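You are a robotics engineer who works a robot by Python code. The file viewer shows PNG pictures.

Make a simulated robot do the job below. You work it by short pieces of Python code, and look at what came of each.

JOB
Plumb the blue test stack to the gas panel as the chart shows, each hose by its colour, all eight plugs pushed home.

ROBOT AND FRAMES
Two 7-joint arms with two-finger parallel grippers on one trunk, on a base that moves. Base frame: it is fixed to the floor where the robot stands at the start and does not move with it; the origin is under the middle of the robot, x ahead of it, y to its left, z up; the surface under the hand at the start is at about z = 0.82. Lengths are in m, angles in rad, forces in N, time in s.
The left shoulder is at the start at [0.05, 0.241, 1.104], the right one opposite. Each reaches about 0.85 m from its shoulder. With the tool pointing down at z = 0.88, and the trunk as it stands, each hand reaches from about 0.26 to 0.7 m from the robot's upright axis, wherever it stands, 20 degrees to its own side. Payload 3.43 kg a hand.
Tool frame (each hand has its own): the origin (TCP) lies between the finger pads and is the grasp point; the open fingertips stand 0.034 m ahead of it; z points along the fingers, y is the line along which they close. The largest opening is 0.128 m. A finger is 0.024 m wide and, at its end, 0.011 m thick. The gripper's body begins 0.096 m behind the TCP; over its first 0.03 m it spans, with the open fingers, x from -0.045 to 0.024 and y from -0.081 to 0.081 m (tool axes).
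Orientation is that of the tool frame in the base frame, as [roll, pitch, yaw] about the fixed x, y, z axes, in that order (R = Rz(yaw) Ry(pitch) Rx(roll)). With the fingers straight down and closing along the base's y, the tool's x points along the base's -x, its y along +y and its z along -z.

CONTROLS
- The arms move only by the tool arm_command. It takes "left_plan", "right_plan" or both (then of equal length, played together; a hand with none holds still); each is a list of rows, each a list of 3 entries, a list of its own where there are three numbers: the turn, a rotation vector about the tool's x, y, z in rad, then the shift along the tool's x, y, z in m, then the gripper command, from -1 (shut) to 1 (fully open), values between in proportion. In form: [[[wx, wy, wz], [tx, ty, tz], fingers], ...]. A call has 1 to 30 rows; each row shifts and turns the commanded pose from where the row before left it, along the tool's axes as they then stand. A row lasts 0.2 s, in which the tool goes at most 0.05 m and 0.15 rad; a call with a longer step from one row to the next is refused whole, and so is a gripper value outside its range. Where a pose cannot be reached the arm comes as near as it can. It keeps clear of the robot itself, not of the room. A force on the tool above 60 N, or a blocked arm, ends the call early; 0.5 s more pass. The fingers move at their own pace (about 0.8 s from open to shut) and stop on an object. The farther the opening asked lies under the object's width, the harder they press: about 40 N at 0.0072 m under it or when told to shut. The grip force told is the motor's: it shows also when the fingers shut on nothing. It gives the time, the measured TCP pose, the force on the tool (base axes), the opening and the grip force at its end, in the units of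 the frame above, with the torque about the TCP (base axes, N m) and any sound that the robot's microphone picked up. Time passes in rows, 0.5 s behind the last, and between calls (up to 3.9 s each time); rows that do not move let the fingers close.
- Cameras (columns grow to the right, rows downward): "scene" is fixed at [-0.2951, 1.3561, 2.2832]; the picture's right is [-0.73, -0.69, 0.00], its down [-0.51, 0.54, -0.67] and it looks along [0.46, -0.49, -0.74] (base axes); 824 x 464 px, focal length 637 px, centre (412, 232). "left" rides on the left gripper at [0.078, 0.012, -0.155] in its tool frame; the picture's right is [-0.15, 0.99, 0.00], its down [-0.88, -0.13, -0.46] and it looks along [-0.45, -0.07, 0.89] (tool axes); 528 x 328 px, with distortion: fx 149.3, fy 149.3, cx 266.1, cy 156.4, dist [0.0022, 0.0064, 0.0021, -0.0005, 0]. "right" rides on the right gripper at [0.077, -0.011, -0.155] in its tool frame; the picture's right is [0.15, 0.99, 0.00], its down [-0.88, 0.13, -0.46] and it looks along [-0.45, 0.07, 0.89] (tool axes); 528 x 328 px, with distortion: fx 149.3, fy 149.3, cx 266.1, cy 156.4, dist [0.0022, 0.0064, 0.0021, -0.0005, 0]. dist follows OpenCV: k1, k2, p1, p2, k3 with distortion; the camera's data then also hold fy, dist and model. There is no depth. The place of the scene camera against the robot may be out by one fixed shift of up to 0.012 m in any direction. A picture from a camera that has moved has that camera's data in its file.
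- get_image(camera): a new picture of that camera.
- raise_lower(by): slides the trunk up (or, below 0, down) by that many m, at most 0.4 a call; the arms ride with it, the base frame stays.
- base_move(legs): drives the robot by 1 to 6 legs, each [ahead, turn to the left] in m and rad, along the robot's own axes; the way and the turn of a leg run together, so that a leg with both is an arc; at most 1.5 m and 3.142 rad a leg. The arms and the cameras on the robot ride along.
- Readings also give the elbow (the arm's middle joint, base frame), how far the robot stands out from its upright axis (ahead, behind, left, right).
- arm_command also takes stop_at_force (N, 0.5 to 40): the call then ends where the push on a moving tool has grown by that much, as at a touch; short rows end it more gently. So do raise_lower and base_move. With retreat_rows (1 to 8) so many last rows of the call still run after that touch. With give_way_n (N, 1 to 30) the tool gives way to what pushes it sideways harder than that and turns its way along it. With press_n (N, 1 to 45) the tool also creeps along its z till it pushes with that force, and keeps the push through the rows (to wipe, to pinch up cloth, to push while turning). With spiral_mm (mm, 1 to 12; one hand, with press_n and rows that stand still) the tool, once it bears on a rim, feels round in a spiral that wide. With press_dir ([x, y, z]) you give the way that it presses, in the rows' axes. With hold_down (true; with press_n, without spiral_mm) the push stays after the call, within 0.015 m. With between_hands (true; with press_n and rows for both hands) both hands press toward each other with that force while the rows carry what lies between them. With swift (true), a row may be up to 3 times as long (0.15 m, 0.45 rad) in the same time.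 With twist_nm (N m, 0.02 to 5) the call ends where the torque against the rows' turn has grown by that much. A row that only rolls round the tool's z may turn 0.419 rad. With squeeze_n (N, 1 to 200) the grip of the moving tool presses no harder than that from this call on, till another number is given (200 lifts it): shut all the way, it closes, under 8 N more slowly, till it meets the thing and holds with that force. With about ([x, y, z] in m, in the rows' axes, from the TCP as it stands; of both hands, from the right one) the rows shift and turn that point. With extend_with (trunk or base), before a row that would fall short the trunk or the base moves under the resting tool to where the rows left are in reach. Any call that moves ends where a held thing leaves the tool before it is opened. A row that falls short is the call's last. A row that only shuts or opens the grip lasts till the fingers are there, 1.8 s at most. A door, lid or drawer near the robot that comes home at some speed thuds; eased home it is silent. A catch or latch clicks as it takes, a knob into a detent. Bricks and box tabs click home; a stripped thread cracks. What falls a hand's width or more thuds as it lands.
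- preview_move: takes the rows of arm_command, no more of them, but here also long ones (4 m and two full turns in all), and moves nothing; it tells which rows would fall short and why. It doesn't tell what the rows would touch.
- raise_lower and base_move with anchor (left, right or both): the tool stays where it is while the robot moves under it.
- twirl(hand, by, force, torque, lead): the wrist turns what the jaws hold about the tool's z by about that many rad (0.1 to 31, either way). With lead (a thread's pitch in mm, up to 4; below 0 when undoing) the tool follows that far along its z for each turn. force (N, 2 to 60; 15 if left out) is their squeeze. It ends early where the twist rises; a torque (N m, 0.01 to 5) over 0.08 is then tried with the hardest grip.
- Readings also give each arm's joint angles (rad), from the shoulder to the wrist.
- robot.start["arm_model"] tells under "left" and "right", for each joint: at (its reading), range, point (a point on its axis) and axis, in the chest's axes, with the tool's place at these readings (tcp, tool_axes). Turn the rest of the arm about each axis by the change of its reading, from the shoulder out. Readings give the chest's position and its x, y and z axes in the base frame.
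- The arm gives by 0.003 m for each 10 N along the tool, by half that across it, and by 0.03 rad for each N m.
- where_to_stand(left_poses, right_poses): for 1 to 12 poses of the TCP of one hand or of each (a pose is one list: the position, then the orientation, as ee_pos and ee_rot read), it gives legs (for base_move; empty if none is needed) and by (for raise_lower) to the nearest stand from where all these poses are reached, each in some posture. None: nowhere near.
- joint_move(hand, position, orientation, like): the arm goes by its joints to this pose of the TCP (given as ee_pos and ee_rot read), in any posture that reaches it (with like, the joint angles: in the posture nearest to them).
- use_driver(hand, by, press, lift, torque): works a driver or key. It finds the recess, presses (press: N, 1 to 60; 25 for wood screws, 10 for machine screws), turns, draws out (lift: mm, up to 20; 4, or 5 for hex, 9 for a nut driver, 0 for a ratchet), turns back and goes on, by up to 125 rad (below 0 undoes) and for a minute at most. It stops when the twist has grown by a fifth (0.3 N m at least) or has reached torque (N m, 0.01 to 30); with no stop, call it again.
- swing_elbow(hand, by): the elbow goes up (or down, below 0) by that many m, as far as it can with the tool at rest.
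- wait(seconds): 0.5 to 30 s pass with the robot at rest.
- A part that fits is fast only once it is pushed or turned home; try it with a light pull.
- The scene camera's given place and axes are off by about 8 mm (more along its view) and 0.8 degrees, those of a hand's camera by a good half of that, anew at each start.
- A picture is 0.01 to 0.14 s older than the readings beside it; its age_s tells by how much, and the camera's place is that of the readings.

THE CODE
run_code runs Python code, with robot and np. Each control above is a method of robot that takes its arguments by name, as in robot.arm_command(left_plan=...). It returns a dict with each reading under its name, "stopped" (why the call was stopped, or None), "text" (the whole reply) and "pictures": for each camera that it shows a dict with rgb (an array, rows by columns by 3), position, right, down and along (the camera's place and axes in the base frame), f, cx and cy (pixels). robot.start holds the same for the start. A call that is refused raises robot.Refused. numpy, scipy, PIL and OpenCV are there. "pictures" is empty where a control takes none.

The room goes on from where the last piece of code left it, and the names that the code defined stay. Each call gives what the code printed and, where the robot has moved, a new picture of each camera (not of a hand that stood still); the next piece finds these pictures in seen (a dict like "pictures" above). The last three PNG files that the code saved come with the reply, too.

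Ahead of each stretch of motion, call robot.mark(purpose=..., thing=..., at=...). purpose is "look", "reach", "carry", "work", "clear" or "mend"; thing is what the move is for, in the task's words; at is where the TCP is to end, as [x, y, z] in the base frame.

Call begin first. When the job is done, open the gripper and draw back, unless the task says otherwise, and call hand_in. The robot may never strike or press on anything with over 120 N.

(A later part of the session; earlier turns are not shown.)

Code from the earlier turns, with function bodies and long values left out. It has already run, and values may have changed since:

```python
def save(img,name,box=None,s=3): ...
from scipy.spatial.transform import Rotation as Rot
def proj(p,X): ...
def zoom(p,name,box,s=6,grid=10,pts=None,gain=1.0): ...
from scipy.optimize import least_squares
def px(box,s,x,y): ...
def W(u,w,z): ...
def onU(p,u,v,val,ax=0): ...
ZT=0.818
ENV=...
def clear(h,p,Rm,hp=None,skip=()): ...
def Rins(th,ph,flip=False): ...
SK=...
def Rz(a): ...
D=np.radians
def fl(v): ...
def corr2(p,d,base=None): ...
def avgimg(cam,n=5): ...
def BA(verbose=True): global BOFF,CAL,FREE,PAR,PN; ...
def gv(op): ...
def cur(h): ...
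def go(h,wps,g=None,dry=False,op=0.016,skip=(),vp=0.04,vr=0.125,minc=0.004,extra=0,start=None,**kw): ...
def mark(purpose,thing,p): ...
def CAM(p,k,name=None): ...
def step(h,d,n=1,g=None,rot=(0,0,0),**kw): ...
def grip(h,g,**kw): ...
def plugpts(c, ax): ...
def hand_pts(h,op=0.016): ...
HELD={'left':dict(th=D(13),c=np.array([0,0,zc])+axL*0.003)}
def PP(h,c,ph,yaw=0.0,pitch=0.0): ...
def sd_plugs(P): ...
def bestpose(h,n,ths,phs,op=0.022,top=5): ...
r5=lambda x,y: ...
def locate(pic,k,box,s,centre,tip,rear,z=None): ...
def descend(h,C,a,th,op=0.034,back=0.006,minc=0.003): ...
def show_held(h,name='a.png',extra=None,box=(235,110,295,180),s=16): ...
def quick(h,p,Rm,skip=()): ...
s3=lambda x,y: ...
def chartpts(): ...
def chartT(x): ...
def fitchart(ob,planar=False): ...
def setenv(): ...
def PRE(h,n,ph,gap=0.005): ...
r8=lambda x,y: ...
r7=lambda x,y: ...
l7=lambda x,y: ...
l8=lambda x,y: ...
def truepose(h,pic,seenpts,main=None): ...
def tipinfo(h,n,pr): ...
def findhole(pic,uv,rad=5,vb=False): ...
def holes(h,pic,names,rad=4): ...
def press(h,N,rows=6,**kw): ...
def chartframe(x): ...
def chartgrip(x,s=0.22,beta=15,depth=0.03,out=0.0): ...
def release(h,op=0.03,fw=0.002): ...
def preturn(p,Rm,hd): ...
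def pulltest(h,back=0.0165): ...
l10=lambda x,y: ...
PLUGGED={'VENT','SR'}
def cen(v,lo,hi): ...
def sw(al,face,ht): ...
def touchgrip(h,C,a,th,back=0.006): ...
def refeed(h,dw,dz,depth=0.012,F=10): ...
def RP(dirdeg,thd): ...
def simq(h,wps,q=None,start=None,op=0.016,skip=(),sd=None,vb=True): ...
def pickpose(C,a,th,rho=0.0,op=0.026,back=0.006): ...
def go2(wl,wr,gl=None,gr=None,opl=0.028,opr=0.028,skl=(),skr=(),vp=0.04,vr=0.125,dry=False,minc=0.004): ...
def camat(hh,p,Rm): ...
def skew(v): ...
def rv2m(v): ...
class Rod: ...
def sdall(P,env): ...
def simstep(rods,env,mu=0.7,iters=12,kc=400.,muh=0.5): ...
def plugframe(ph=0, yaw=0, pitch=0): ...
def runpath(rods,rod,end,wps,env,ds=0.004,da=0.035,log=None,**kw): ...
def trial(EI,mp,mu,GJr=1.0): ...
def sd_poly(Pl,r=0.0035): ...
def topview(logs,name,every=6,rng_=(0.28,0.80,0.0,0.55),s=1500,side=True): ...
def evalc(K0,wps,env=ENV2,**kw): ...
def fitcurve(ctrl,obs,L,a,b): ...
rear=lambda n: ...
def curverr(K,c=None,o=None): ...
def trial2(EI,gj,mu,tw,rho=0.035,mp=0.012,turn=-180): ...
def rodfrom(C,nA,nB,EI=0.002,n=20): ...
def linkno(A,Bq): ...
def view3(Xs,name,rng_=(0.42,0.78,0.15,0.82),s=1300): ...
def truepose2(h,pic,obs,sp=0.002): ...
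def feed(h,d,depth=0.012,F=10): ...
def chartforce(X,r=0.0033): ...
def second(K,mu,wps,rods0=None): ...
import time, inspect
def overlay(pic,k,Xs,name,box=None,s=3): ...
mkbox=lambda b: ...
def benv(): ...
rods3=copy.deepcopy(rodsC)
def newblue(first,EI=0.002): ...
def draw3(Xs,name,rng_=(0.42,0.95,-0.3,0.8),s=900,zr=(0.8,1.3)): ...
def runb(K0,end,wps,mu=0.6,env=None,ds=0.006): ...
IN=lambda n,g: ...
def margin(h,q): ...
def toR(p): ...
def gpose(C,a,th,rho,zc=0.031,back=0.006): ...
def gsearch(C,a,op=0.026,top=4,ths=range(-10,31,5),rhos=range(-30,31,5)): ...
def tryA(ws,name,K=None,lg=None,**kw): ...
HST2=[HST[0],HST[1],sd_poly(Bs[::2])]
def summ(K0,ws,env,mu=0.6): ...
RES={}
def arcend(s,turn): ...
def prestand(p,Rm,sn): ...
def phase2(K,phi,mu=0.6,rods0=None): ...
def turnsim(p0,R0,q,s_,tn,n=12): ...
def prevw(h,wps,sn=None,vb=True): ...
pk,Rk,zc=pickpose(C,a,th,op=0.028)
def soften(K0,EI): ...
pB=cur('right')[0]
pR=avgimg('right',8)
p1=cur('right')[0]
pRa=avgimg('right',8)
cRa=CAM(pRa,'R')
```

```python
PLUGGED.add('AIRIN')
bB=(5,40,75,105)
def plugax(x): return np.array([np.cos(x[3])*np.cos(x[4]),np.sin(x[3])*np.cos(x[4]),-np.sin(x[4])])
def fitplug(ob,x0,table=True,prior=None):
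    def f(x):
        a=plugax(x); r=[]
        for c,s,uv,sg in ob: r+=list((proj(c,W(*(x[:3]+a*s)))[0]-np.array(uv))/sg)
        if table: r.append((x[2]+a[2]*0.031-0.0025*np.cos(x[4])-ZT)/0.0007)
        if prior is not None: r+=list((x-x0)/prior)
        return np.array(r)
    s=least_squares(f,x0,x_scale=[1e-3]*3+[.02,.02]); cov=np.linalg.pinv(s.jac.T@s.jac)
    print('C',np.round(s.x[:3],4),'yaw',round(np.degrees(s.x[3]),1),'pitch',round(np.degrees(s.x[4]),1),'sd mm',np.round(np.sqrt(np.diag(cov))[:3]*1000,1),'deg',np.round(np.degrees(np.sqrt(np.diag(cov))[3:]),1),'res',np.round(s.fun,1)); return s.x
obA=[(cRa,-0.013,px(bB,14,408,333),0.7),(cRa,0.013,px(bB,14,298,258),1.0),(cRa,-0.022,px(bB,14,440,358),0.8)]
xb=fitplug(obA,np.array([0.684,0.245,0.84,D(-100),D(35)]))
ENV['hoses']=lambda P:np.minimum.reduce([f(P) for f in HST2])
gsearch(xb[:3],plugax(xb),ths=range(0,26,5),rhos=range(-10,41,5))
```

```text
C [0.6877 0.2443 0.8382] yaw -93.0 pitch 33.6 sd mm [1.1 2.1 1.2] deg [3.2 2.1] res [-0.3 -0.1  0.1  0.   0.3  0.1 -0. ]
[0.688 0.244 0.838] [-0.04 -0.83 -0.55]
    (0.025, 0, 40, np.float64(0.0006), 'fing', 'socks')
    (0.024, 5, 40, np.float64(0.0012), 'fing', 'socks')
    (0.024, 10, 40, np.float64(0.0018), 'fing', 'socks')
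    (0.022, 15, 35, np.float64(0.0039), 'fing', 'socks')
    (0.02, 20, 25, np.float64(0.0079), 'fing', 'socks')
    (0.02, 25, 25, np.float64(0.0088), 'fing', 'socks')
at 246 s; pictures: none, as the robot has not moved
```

```python
hp=hand_pts('right',0.03)
for th_ in (12,16,20):
    o=[]
    for rho in (0,10,15,20,25):
        p,Rm=gpose(xb[:3],plugax(xb),th_,rho,zc=0.028); c=clear('right',p,Rm,hp,skip=[('fing','table')])[0]; o.append((rho,round(c[0],3),c[1],c[2],round((hp['fing']@Rm.T+p)[:,2].min()-ZT,4)))
    print(th_,o)
gp=gpose(xb[:3],plugax(xb),16,18,zc=0.028)
pi_,Ri=cur('right'); Ri=PRE('right','AIRIN',-3,0)[1]
wb=[(pi_+[-0.003,0,0]-Ri[:,2]*0.05,Ri),(np.array([0.675,0.57,1.13]),Rz(D(-5))@Ri),(np.array([0.672,0.36,1.13]),Rz(D(-45))@Rins(D(10),D(-15))),(gp[0]-gp[1][:,2]*0.17+[0,0.02,0],gp[1]),(gp[0]-gp[1][:,2]*0.06,gp[1])]
Hs=HELD['right']; HELD['right']=dict(th=D(16),c=np.array([0,0,0.028])+np.array([-np.cos(D(16)),0,np.sin(D(16))])*0.006)
wc=[gp,(gp[0]+[-0.01,-0.005,0.04],gp[1]),PP('right',(0.675,0.255,0.93),-25,-40,12),PRE('right','AIR',-40,0.008),PRE('right','AIR',-40,-0.018)]
HELD['right']=Hs
q=simq('right',wb+wc,skip=[('fing','table'),('fing','plugs')],op=0.026)
prevw('right',wb+wc)
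```

```text
12 [(0, 0.003, 'body', 'house', np.float64(0.0126)), (10, 0.009, 'body', 'house', np.float64(0.0087)), (15, 0.017, 'body', 'house', np.float64(0.0069)), (20, 0.018, 'fing', 'socks', np.float64(0.0051)), (25, 0.018, 'fing', 'socks', np.float64(0.0033))]
16 [(0, -0.005, 'body', 'house', np.float64(0.0132)), (10, 0.001, 'body', 'house', np.float64(0.0093)), (15, 0.012, 'body', 'house', np.float64(0.0075)), (20, 0.018, 'fing', 'house', np.float64(0.0057)), (25, 0.018, 'fing', 'socks', np.float64(0.0039))]
20 [(0, -0.013, 'body', 'house', np.float64(0.0139)), (10, -0.0, 'body', 'house', np.float64(0.01)), (15, 0.01, 'body', 'house', np.float64(0.0081)), (20, 0.018, 'fing', 'house', np.float64(0.0063)), (25, 0.018, 'fing', 'house', np.float64(0.0045))]
[0.698 0.6   1.026] hand (0.018, 'fing', 'socks') arm (0.029, 'gusR') err 0.0 q [ 1.69 -0.03 -1.53  0.75  1.48 -1.57  1.17] el [0.52 0.32 1.22]
[0.675 0.57  1.13 ] hand (0.026, 'fing', 'house') arm (0.049, 'gusR') err 0.0 q [ 1.86  0.04 -1.46  0.88  1.56 -1.75  1.3 ] el [0.52 0.29 1.28]
[0.672 0.36  1.13 ] hand (0.059, 'fing', 'chart') arm (0.074, 'gusR') err 0.0001 q [ 1.86  0.79 -1.41  1.74  1.54 -1.76  2.13] el [0.53 0.07 1.26]
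[0.626 0.218 1.022] hand (0.037, 'fing', 'chart') arm (0.115, 'gusR') err 0.0 q [ 1.61  1.53 -1.42  2.22  1.53 -1.33  2.84] el [ 0.4  -0.1   1.19]
[0.661 0.226 0.922] hand (0.039, 'fing', 'house') arm (0.136, 'chart') err 0.0 q [ 1.42  1.43 -1.58  2.09  1.32 -1.05  2.85] el [ 0.42 -0.08  1.18]
[0.679 0.242 0.867] hand (0.019, 'body', 'house') arm (0.1, 'house') err 0.0 q [ 1.33  1.32 -1.65  1.97  1.21 -0.92  2.89] el [ 0.45 -0.06  1.16]
[0.669 0.237 0.907] hand (0.022, 'fing', 'socks') arm (0.113, 'house') err 0.0 q [ 1.4   1.38 -1.61  2.05  1.28 -1.02  2.87] el [ 0.43 -0.07  1.17]
[0.661 0.252 0.957] hand (0.03, 'fing', 'socks') arm (0.12, 'chart') err 0.0001 q [ 1.52  1.37 -1.57  2.11  1.33 -1.15  1.98] el [ 0.44 -0.07  1.18]
[0.677 0.259 0.966] hand (0.03, 'fing', 'socks') arm (0.135, 'chart') err 0.0001 q [ 1.44  1.51 -1.59  1.97  1.82 -0.74  0.78] el [ 0.4  -0.09  1.18]
[0.703 0.259 0.966] hand (0.006, 'fing', 'socks') arm (0.136, 'house') err 0.0 q [ 1.44  1.45 -1.58  1.86  1.87 -0.76  0.72] el [ 0.42 -0.08  1.18]
every row is in reach
at 246 s; pictures: scene
```

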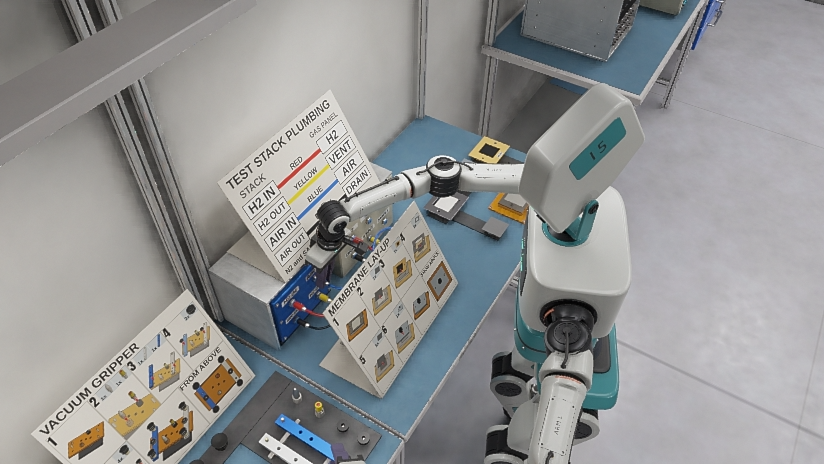

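```python
gp=gpose(xb[:3],plugax(xb),10,17,zc=0.028)
mark('clear','blue hose plug in stack AIR IN',wb[1][0])
r=release('right',0.025,0.004)
pRa=avgimg('right',8); cRa=CAM(pRa,'R'); zoom(pRa,'b.png',bB,12,gain=1.4)
pi_=cur('right')[0]
wb=[(pi_+[-0.002,0,0]-Ri[:,2]*0.05,Ri),(np.array([0.675,0.57,1.13]),Rz(D(-5))@Ri),(np.array([0.672,0.36,1.13]),Rz(D(-45))@Rins(D(10),D(-15))),(gp[0]-gp[1][:,2]*0.17+[0,0.025,0],gp[1]),(gp[0]-gp[1][:,2]*0.065,gp[1])]
q=simq('right',wb+[gp],skip=[('fing','table'),('fing','plugs')],op=0.03)
```

```text
| right joints allow a turn about the tool's z of: [1.92, -4.014]
t 246.6 stand [0.1127 0.3842 0.38   1.187 ]
right p [0.7084 0.6022 0.9782] F [ 0.3  0.1 -0.7] M [ 0.03  0.03 -0.01] w 0.0253 g 0.0 q [ 1.61 -0.07 -1.56  0.67  1.45 -1.48  1.12] el [0.518 0.329 1.197]
[0.698 0.6   1.027] hand (0.02, 'fing', 'socks') arm (0.031, 'gusR') err 0.0 q [ 1.69 -0.03 -1.53  0.75  1.48 -1.57  1.17] el [0.52 0.32 1.22]
[0.675 0.57  1.13 ] hand (0.026, 'fing', 'house') arm (0.05, 'gusR') err 0.0 q [ 1.86  0.04 -1.46  0.87  1.56 -1.75  1.3 ] el [0.52 0.3  1.28]
[0.672 0.36  1.13 ] hand (0.057, 'fing', 'chart') arm (0.074, 'gusR') err 0.0001 q [ 1.85  0.78 -1.41  1.74  1.54 -1.77  2.13] el [0.53 0.07 1.26]
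[0.627 0.203 1.016] hand (0.038, 'fing', 'chart') arm (0.117, 'gusR') err 0.0 q [ 1.56  1.64 -1.43  2.19  1.61 -1.18  2.68] el [ 0.36 -0.11  1.19]
[0.659 0.216 0.923] hand (0.039, 'fing', 'house') arm (0.156, 'house') err 0.0 q [ 1.41  1.52 -1.59  2.07  1.43 -0.92  2.69] el [ 0.39 -0.1   1.18]
[0.679 0.239 0.866] hand (0.018, 'fing', 'socks') arm (0.107, 'house') err 0.0 q [ 1.32  1.38 -1.67  1.95  1.32 -0.78  2.75] el [ 0.43 -0.07  1.17]
at 247 s; pictures: scene, right, b.png
```

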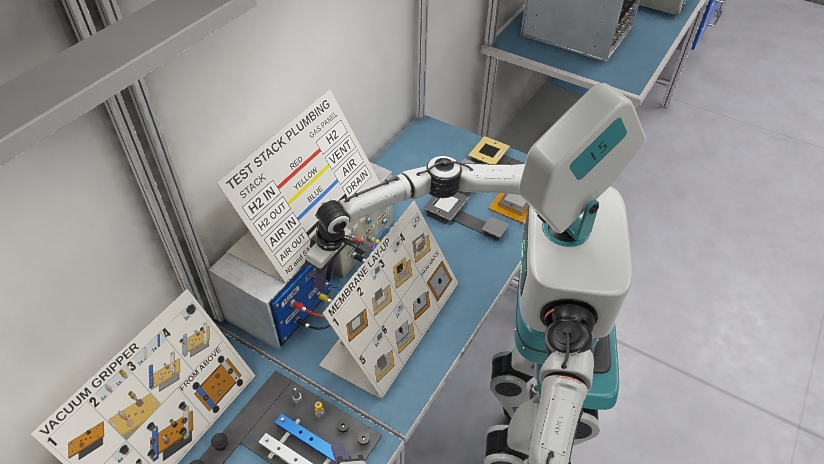

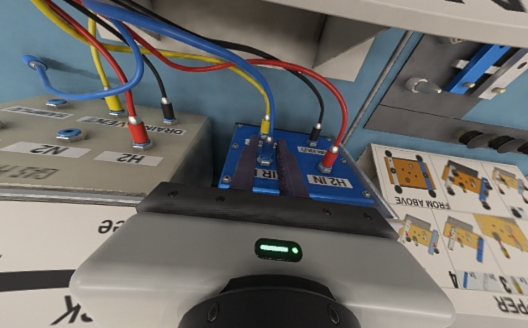

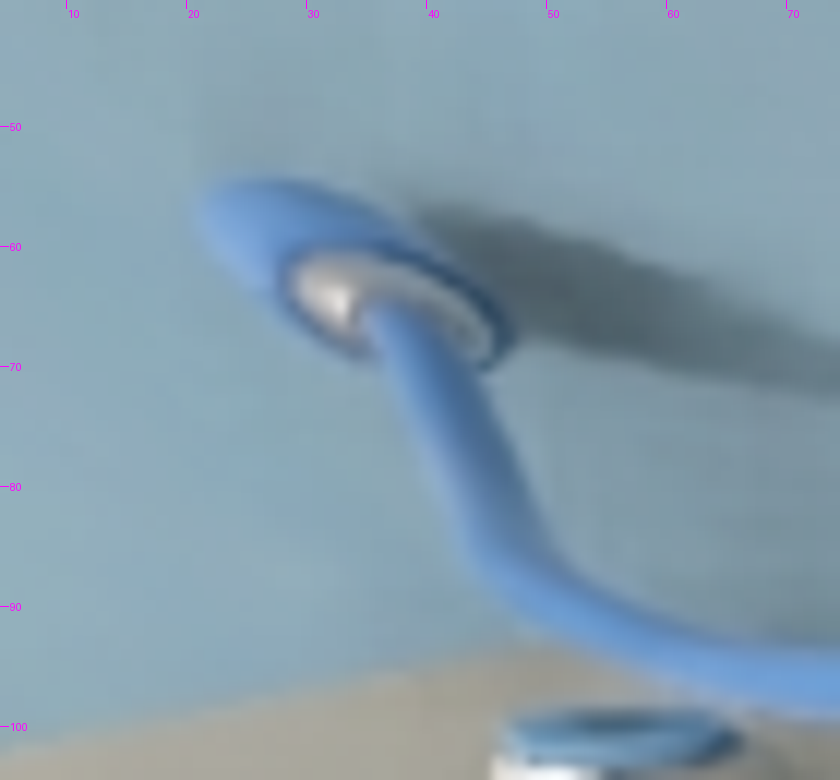

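```python
mark('reach','free blue hose plug',gp[0])
r=go('right',wb,g=gv(0.03),op=0.03,skip=[('fing','table'),('fing','plugs')],vp=0.035,vr=0.12)
pRb=avgimg('right',8); cRb=CAM(pRb,'R'); a_=plugax(xb)
zoom(pRb,'a.png',(235,95,295,165),14,gain=1.3,pts=proj(cRb,np.array([W(*(xb[:3]+a_*s)) for s in (0.031,0.013,-0.013,-0.022)])))
save(pRb['rgb'],'b.png',s=3)
```

```text
n 23 hand (0.0143, 'fing', 'socks', 0) arm (0.028, 'gusR', 0) ikerr 0.0 q [ 1.4   1.52 -1.59  2.07  1.43 -0.92  2.69] el [ 0.39 -0.1   1.18]
| right joints allow a turn about the tool's z of: [0.175, -5.585]
t 251.8 stand [0.1127 0.3842 0.38   1.1867]
right p [0.6619 0.2165 0.9218] F [ 0.3 -0.7 -1.1] M [ 0.    0.01 -0.03] w 0.0302 g 0.1 q [ 1.37  1.51 -1.56  2.05  1.44 -0.92  2.67] el [ 0.396 -0.092  1.177]
err [ 2.5  0.8 -1.6] mm [-0.11  0.23  0.23] deg
at 252 s; pictures: scene, right, a.png, b.png
```

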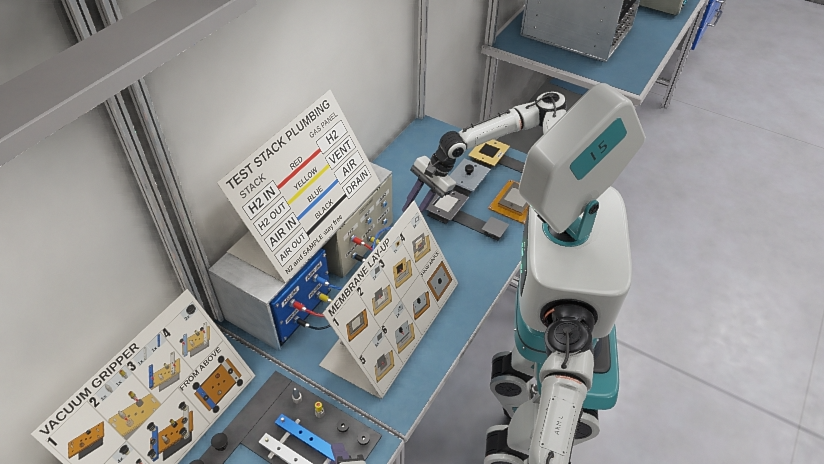

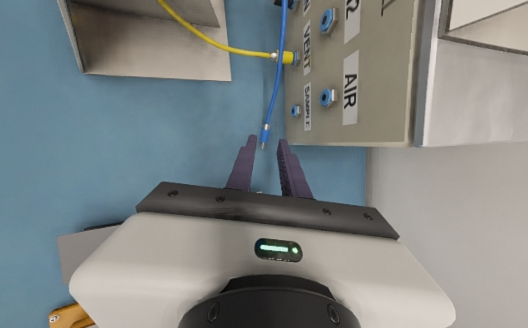

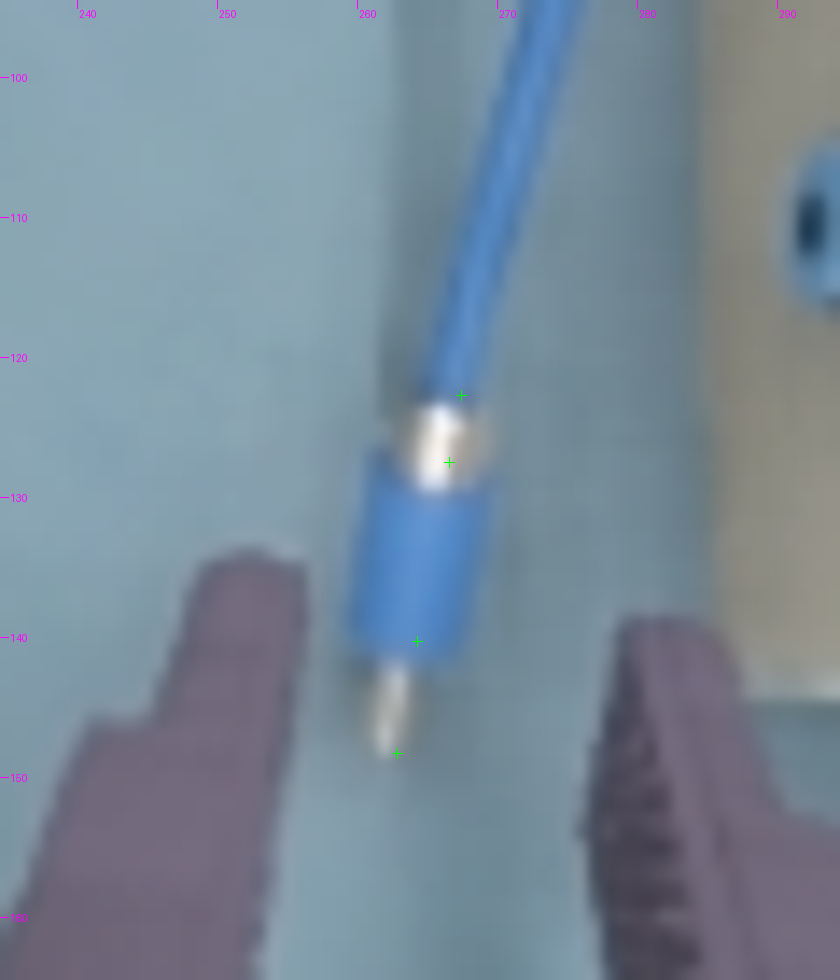

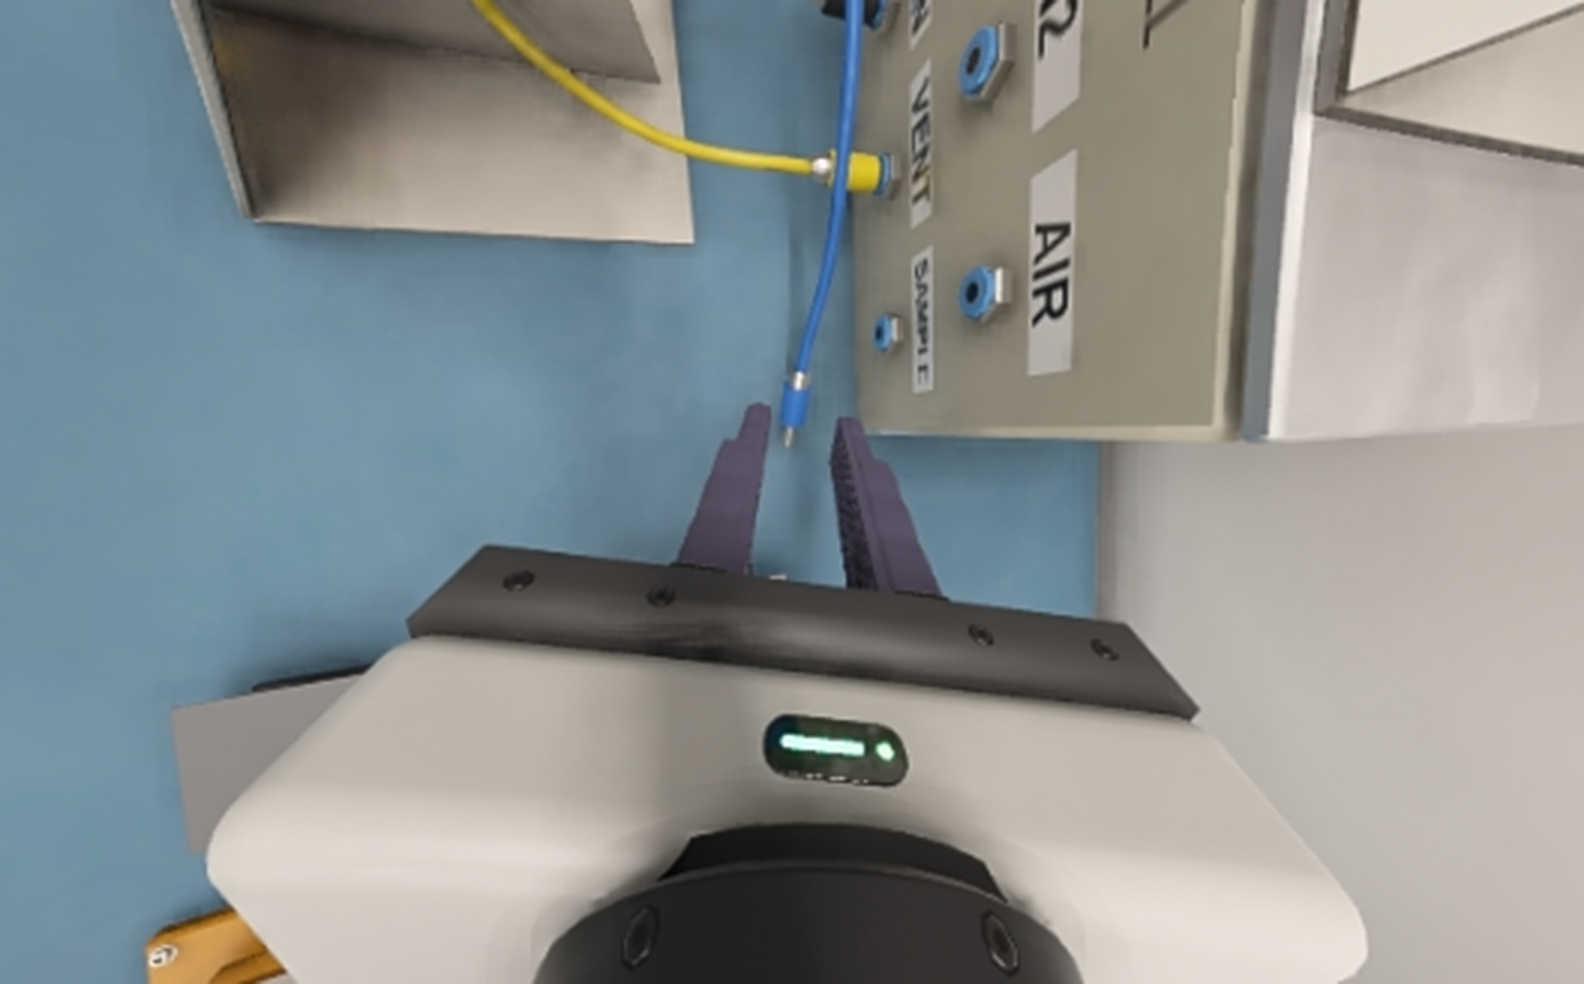

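```python
bH=(235,95,295,165)
obA=[(cRa,-0.013,px(bB,12,398,308),1.0),(cRa,0.013,px(bB,12,300,240),1.2),(cRa,-0.022,px(bB,12,425,330),1.0)]
obB=[(cRb,0.031,px(bH,14,386,753),0.3),(cRb,0.0,px(bH,14,418,560),0.3),(cRb,-0.022,px(bH,14,446,408),0.3)]
xb=fitplug(obA+obB,xb)
fitplug(obA+obB,xb,table=False)
bF=(270,0,350,130); zoom(pRb,'a.png',bF,8,gain=1.2,pts=proj(cRb,np.array([W(*SK[n]) for n in ('AIR','SAMPLE','N2')])))
gp=gpose(xb[:3],plugax(xb),10,17,zc=0.028); hp=hand_pts('right',0.03)
print(gp[0],clear('right',*gp,hp)[:4])
```

```text
C [0.6863 0.2437 0.8374] yaw -93.0 pitch 33.7 sd mm [0.3 0.3 0.5] deg [1.  0.9] res [-0.6 -0.9  0.3 -0.3 -0.3 -0.9 -0.1  1.2  0.6 -0.   0.6 -1.6 -1.1]
C [0.6864 0.2436 0.8365] yaw -92.7 pitch 34.9 sd mm [0.3 0.3 0.7] deg [1.  1.1] res [-0.3 -0.9  1.2 -0.1 -0.2 -0.9 -0.3  0.6  0.5  0.2  0.5 -0.7]
[0.6779 0.2386 0.8654] [(0.005064568708840089, 'fing', 'table'), (0.019839580215368472, 'fing', 'socks'), (0.02002151975117583, 'fing', 'house'), (0.025163109908606082, 'body', 'house')]
at 252 s; pictures: a.png
```

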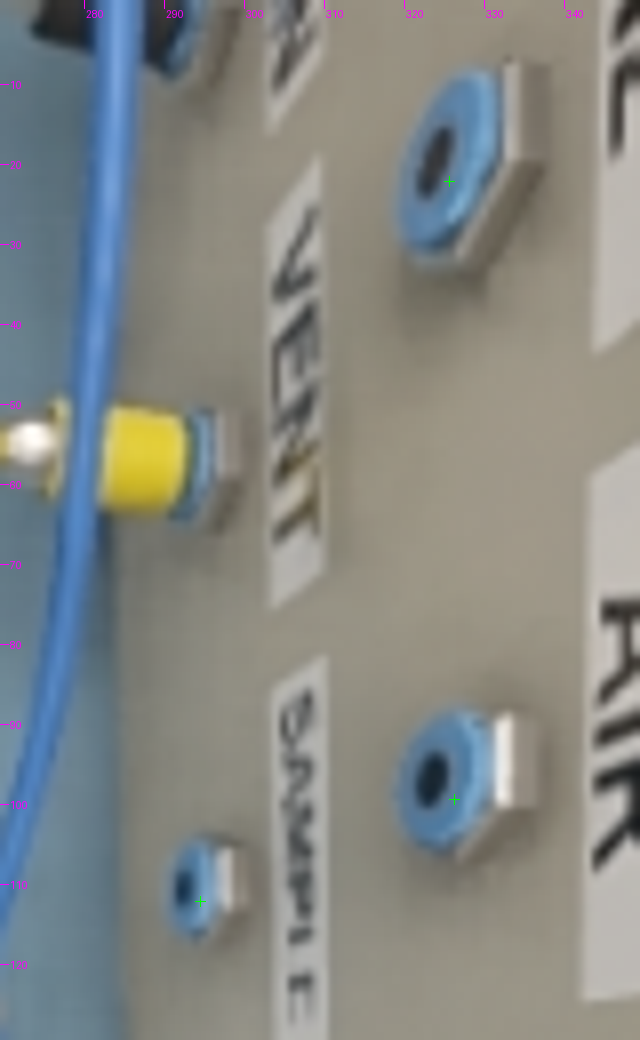

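```python
def camfix(pic,k,obs,sp=0.002):
    def f(d):
        c=corr2(pic,CAL[k]+d); e=proj(c,np.array([W(*o[0]) for o in obs]))-np.array([o[1] for o in obs])
        return np.r_[(e/np.array([[o[2]] for o in obs])).ravel(),d[:3]/sp,d[3:]/0.004]
    s=least_squares(f,np.zeros(6),x_scale=1e-3); print('corr',np.round(s.x*1000,1),'res',np.round(s.fun[:-6],1)); return corr2(pic,CAL[k]+s.x)
oB=[(SK['AIR'],px(bF,8,432,780),0.3),(SK['SAMPLE'],px(bF,8,184,890),0.3),(SK['N2'],px(bF,8,436,163),0.4)]
cB2=camfix(pRb,'R',oB); prB=truepose2('right',pRb,oB); print('true-read',np.round((prB[0]-cur('right')[0])*1000,1))
hA=holes('right',pRa,['N2','SAMPLE']); print(hA, proj(cRa,np.array([W(*SK[n]) for n in ('N2','SAMPLE')])))
cA2=camfix(pRa,'R',[(SK[n],uv,0.5) for n,uv in hA.items()])
xt=fitplug([(cA2,)+o[1:] for o in obA]+[(cB2,)+o[1:] for o in obB],xb)
fitplug([(cA2,)+o[1:] for o in obA]+[(cB2,)+o[1:] for o in obB],xb,table=False)
p,Rm=cur('right'); Ct=p+Rm@prB[1].T@(xt[:3]-prB[0]); at=Rm@prB[1].T@plugax(xt); print('in read frame',np.round(Ct,4),np.round(at,3),np.round(plugax(xb),3))
```

```text
corr [ 2.5  2.4  0.1 -1.3  3.3 -3. ] res [ 1.2  0.9  0.5 -0.7 -1.7 -0.3]
cam corr [ 2.5  2.4  0.1 -1.3  3.3 -3. ] res [ 1.2  0.9  0.5 -0.7 -1.7 -0.3]
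true-read [ 2.7 -3.2  0.1]
{'N2': (np.float64(68.38057324840764), np.float64(130.66507430997876)), 'SAMPLE': (np.float64(62.97356051703878), np.float64(107.02056404230318))} [[ 69.91   130.9645]
 [ 58.5512 101.2588]]
corr [  5.4   1.3   0.7  13.2 -12.5   3.6] res [ 4.   4.7 -3.9 -5.5]
C [0.6878 0.2405 0.8394] yaw -90.9 pitch 35.5 sd mm [0.3 0.3 0.5] deg [1.  0.9] res [-0.9  3.9  1.7  4.5 -1.3  3.6 -1.   0.8 -1.3  0.5 -2.1 -0.5  0.6]
C [0.6877 0.2406 0.8399] yaw -91.1 pitch 34.8 sd mm [0.3 0.3 0.7] deg [1.  1.1] res [-1.2  3.9  1.2  4.4 -1.4  3.6 -0.9  1.2 -1.2  0.4 -2.  -1. ]
in read frame [0.6849 0.2443 0.8394] [-0.02  -0.81  -0.586] [-0.043 -0.831 -0.555]
at 252 s; pictures: none, as the robot has not moved
```

```python
cA2=camfix(pRa,'R',[(SK['N2'],hA['N2'],0.5),(SK['SAMPLE'],px(bB,12,615,722),0.5)])
xt=fitplug([(cA2,)+o[1:] for o in obA]+[(cB2,)+o[1:] for o in obB],xb)
fitplug([(cA2,)+o[1:] for o in obA]+[(cB2,)+o[1:] for o in obB],xb,table=False)
p,Rm=cur('right'); Ct=p+Rm@prB[1].T@(xt[:3]-prB[0]); at=Rm@prB[1].T@plugax(xt); print('in read frame',np.round(Ct,4),np.round(at,3),np.round(plugax(xb),3))
```

```text
corr [-0.7 -0.1  0.5 -3.2  4.2 -0.5] res [-0.9 -0.9  1.   1. ]
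C [0.69   0.2411 0.8353] yaw -93.2 pitch 31.0 sd mm [0.3 0.3 0.5] deg [1. 1.] res [-1.1  0.  -1.5  0.3 -0.2  0.1  0.1  1.7  0.5 -0.4  0.2 -2.4 -2.4]
C [0.6904 0.2409 0.8334] yaw -92.5 pitch 34.0 sd mm [0.3 0.3 0.7] deg [1.  1.1] res [-0.4  0.   0.6  0.6 -0.1 -0.1 -0.3  0.4  0.2  0.2 -0.1 -0.5]
in read frame [0.6871 0.2449 0.8353] [-0.055 -0.852 -0.521] [-0.043 -0.831 -0.555]
at 252 s; pictures: none, as the robot has not moved
```

```python
xg=np.array([0.6868,0.2444,0.8362,D(-93.3),D(32.5)])
gp=gpose(xg[:3],plugax(xg),10,17,zc=0.028,back=0.0055); print(clear('right',*gp,hp)[:3])
r=go('right',[(gp[0]-gp[1][:,2]*0.025,gp[1]),gp],op=0.03,skip=[('fing','plugs')],vp=0.02,minc=0.002)
th=D(10); ax=np.array([-np.cos(th),0,np.sin(th)]); p,Rm=cur('right')
HELD['right']=dict(th=th,c=Rm.T@(xg[:3]-p)); print(HELD['right'],Rm.T@plugax(xg))
pRc=show_held('right')
```

```text
[(0.0035826179166621452, 'fing', 'table'), (0.019423240261750352, 'fing', 'house'), (0.020221918302139045, 'fing', 'socks')]
n 5 hand (0.0036, 'fing', 'table', 4) arm (0.106, 'house', 4) ikerr 0.0002 q [ 1.28  1.37 -1.63  1.95  1.29 -0.81  2.78] el [ 0.43 -0.07  1.16]
| right joints allow a turn about the tool's z of: [0.175, -5.76]
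t 253.2 stand [0.1123 0.3841 0.38   1.1889]
right p [0.6786 0.24   0.8639] F [-0.4  0.1 -0.2] M [0.   0.02 0.01] w 0.0302 g 0.0 q [ 1.29  1.36 -1.64  1.95  1.28 -0.79  2.78] el [ 0.429 -0.07   1.163]
err [ 0.2  0.6 -0.1] mm [ 0.28 -0.22  0.14] deg
{'th': np.float64(0.17453292519943295), 'c': array([-0.0061, -0.0001,  0.0286])} [-0.9859 -0.0024  0.1676]
at 253 s; pictures: scene, right, a.png
```

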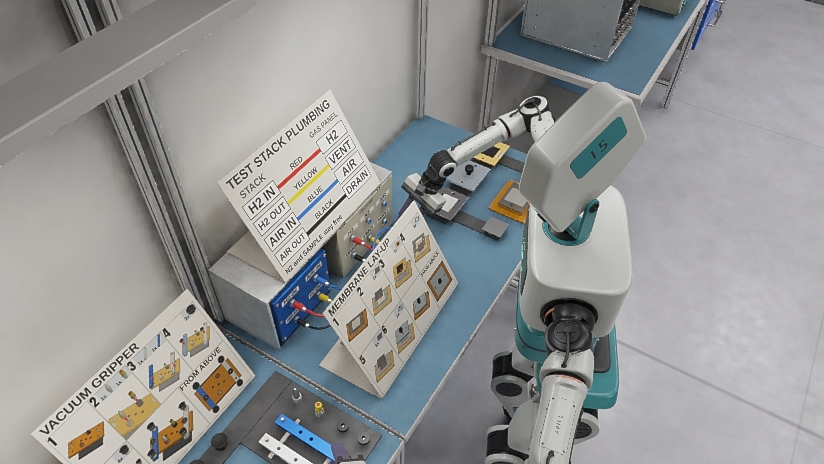

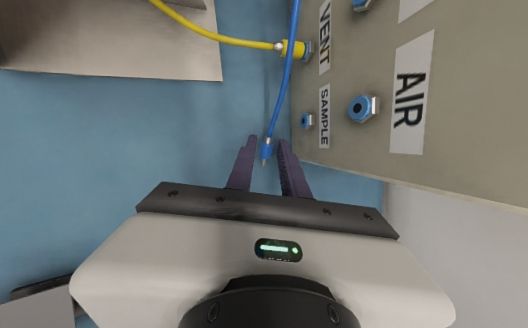

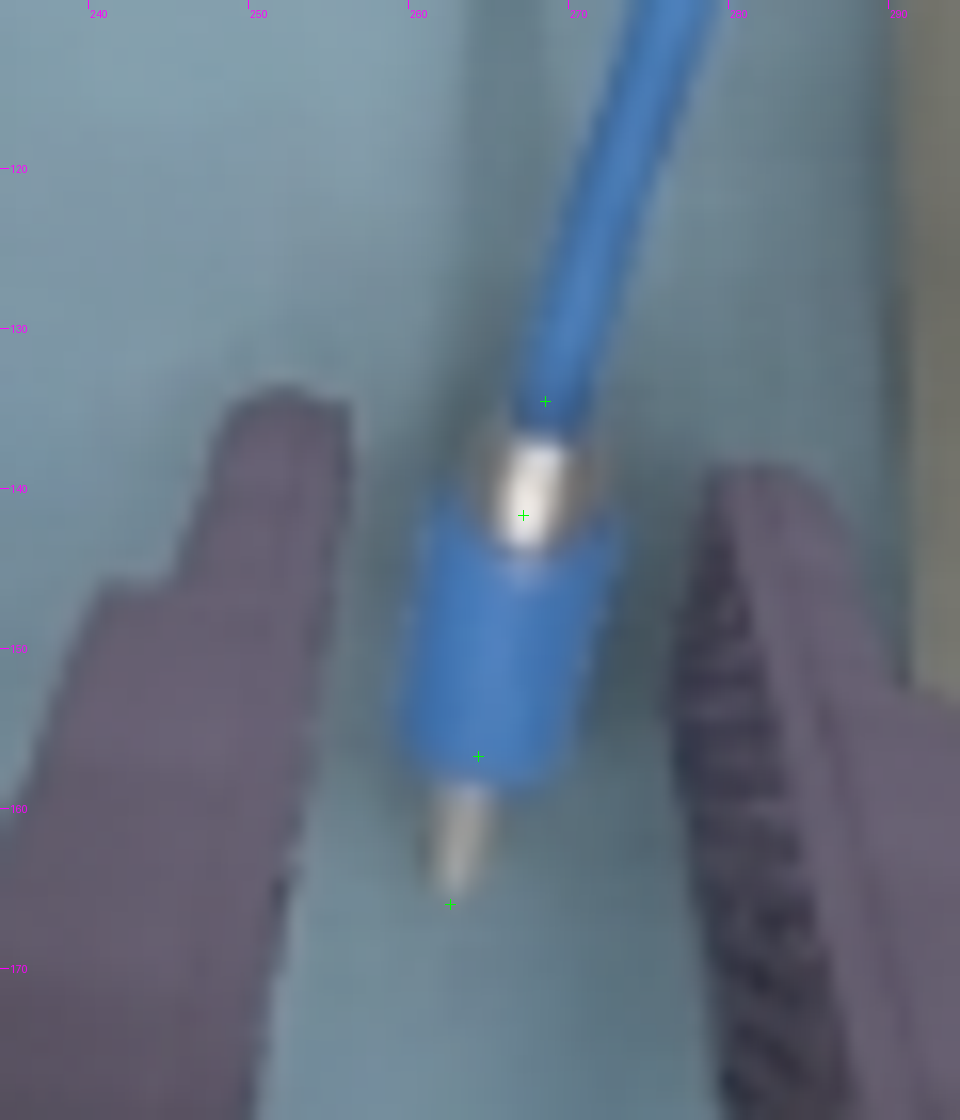

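```python
r=grip('right',-1)
pRd=show_held('right')
```

```text
| right joints allow a turn about the tool's z of: [0.175, -5.76]
t 253.9 stand [0.1124 0.3841 0.38   1.1889]
right p [0.6788 0.2402 0.8638] F [-0.1  0.1 -0.6] M [ 0.01 -0.02 -0.01] w 0.0143 g 39.9 q [ 1.29  1.36 -1.64  1.95  1.28 -0.79  2.78] el [ 0.429 -0.07   1.163]
at 254 s; pictures: scene, right, a.png
```

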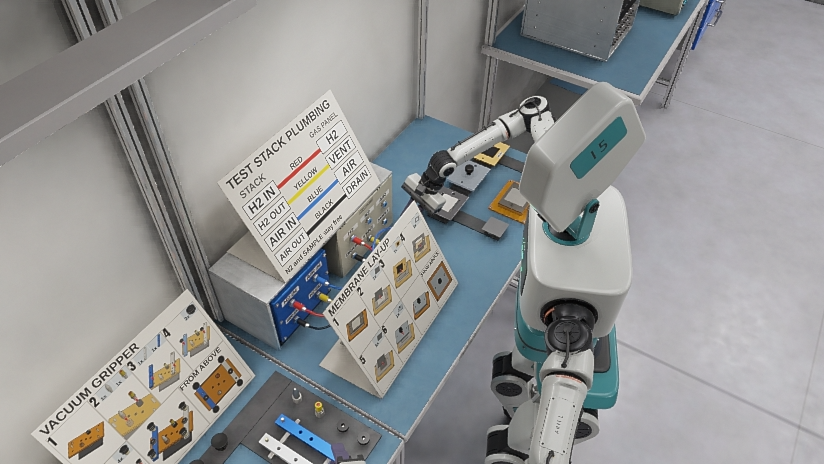

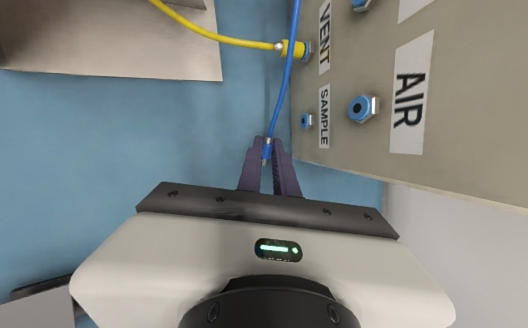

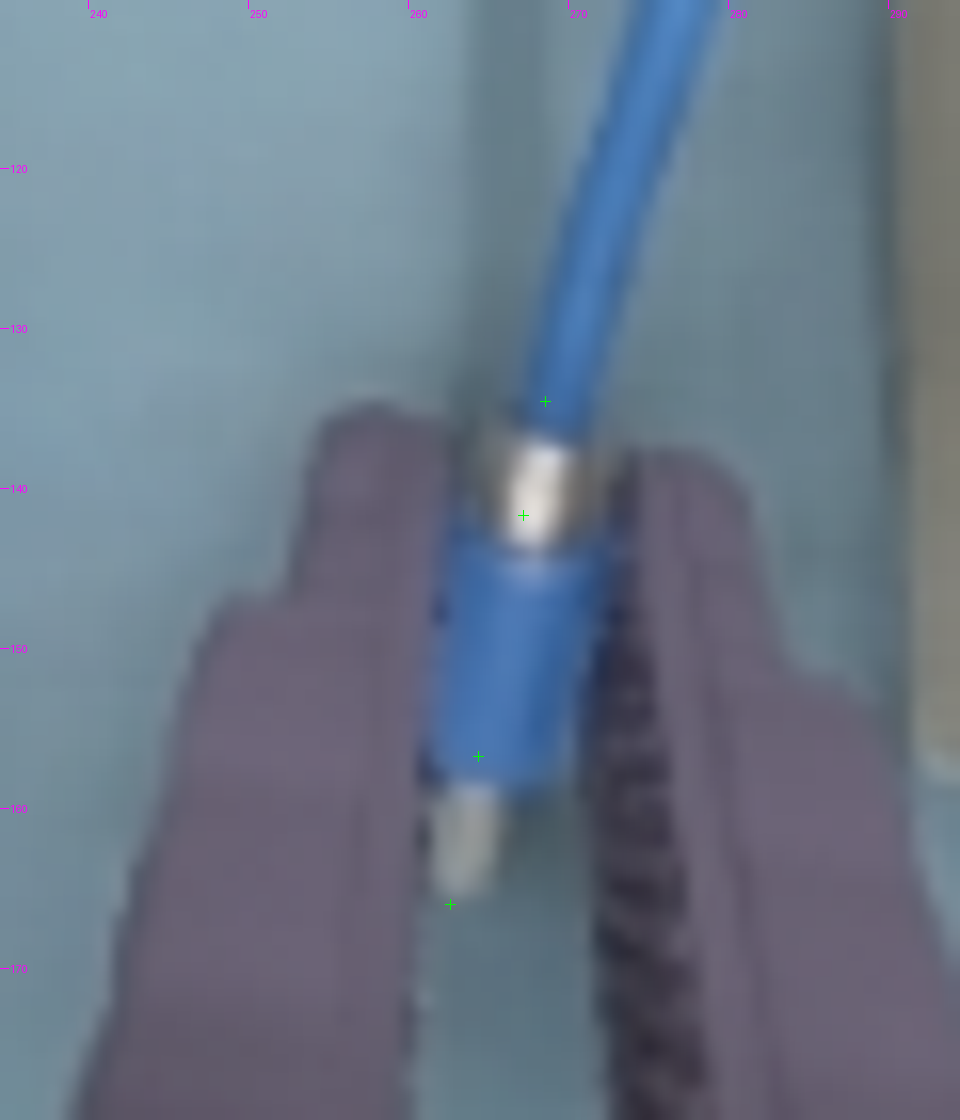

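```python
cRd=CAM(pRd,'R'); p,Rm=cur('right')
tipw=onU(cRd,263.0,164.3,ZT+0.0025,2); tt=Rm.T@(tipw-p); print('tip in tool',np.round(tt,4),' b2 model tip',np.round(np.array([0,0,zc])+ax*0.0356,4))
th=D(13); ax=np.array([-np.cos(th),0,np.sin(th)]); tt[1]=0
HELD['right']=dict(th=th,c=tt-ax*0.031); print(HELD['right'])
for ph in (-30,-40,-50,-60): bestpose('right','AIR',[13],[ph],op=0.024,top=1)
c0=p+Rm@HELD['right']['c']; a0=Rm@ax; print(c0,a0)
PH=-50
wc=[(p+[-0.012,-0.003,0.035],Rm),PP('right',(0.668,0.252,0.915),-15,-50,18),PP('right',(0.678,0.27,0.942),-42,-12,4),PRE('right','AIR',PH,0.008)]
q=simq('right',wc+[PRE('right','AIR',PH,-0.018)],skip=[('fing','table')],op=0.016)
print(np.degrees((Rot.from_matrix(Rm).inv()*Rot.from_matrix(PP('right',c0,-17,-93.3,35.5)[1])).magnitude()),np.degrees((Rot.from_matrix(Rm).inv()*Rot.from_matrix(PP('right',c0,17,-93.3,35.5)[1])).magnitude()))
prevw('right',wc)
```

```text
tip in tool [-0.0326  0.0003  0.0335]  b2 model tip [-0.0351  0.      0.0342]
{'th': np.float64(0.22689280275926285), 'c': array([-0.0024,  0.    ,  0.0265])}
AIR [(0.0321, 13, -30, 'body', 'house')]
AIR [(0.034, 13, -40, 'body', 'house')]
AIR [(0.0405, 13, -50, 'body', 'house')]
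AIR [(0.0466, 13, -60, 'body', 'house')]
[0.6868 0.2472 0.8394] [-0.0273 -0.8121 -0.5829]
[0.667 0.237 0.899] hand (0.034, 'fing', 'socks') arm (0.129, 'house') err 0.0 q [ 1.35  1.43 -1.61  2.03  1.33 -0.88  2.78] el [ 0.42 -0.08  1.17]
[0.663 0.248 0.941] hand (0.018, 'body', 'house') arm (0.123, 'chart') err 0.0 q [ 1.5   1.28 -1.55  1.93  1.52 -1.26  1.98] el [ 0.46 -0.05  1.18]
[0.668 0.255 0.961] hand (0.03, 'body', 'house') arm (0.13, 'chart') err 0.0 q [ 1.39  1.55 -1.56  2.02  1.74 -0.7   1.05] el [ 0.39 -0.1   1.18]
[0.683 0.257 0.961] hand (0.028, 'fing', 'socks') arm (0.149, 'house') err 0.0001 q [ 1.34  1.52 -1.58  1.84  2.23 -0.67  0.38] el [ 0.4  -0.09  1.18]
[0.709 0.257 0.961] hand (0.002, 'fing', 'socks') arm (0.136, 'house') err 0.0 q [ 1.34  1.45 -1.57  1.73  2.27 -0.71  0.35] el [ 0.41 -0.08  1.18]
1.1283721782831497 34.081764018724925
every row is in reach
at 254 s; pictures: scene
```

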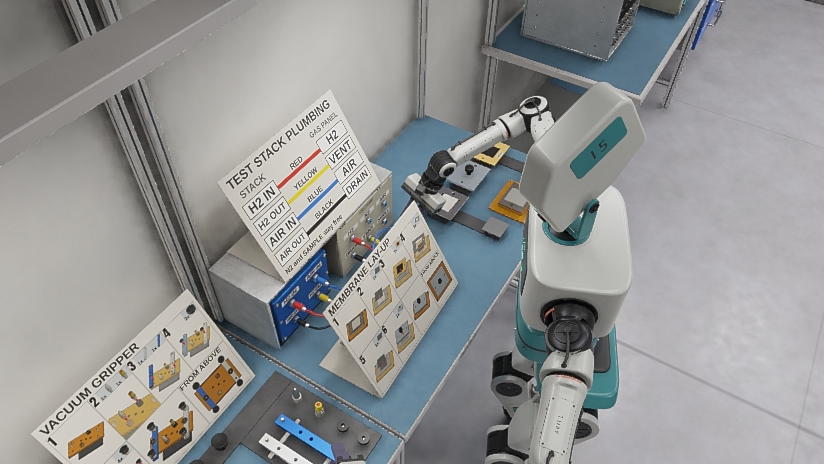

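```python
t0=time.time()
cands=[RES['a',0][0],RES['a',1][0],RES['P3',0.0022][0]]
overlay(pRa,'R',[K.X for K in cands],'a.png',(0,0,330,170),4)
def phase3(K,phi):
    ws=[((0.687,0.247,0.84),0,-93,35),((0.675,0.244,0.875),0,-93,35),((0.668,0.252,0.915),2,-50,18),((0.678,0.27,0.942),phi+25,-12,4),(IN('AIR',0.008),phi+17,0,0),(IN('AIR',-0.018),phi+17,0,0)]
    return second(K,0.6,ws,rods0=rods3)
rr,lg,ends=phase3(cands[1],-50); print(time.time()-t0)
draw3([l[3] for l in lg[::8]]+[rr[3].X],'b.png',rng_=(0.42,0.8,0.1,0.8),s=1200,zr=(0.8,1.15))
```

```text
[0.69 0.25 0.84] F [-0.3  0.9  0.5] max 3.1 chart [-0.4  0.1 -0.1] max 0.5
[0.68 0.24 0.88] F [-0.   0.  -0.1] max 0.6 chart [-0.4  0.3 -0.1] max 0.5
[0.67 0.25 0.92] F [ 0.1 -0.  -0.1] max 0.1 chart [-0.4  0.4 -0.1] max 0.6
[0.68 0.27 0.94] F [ 0.1  0.1 -0.1] max 0.2 chart [-0.5  0.3 -0.1] max 0.6
[0.69 0.28 0.95] F [ 0.1  0.2 -0.1] max 0.2 chart [-0.6  0.3 -0.2] max 0.7
[0.72 0.28 0.95] F [ 0.   0.2 -0.1] max 0.3 chart [-0.6  0.3 -0.2] max 0.7
12.486807584762573
at 254 s; pictures: a.png, b.png
```

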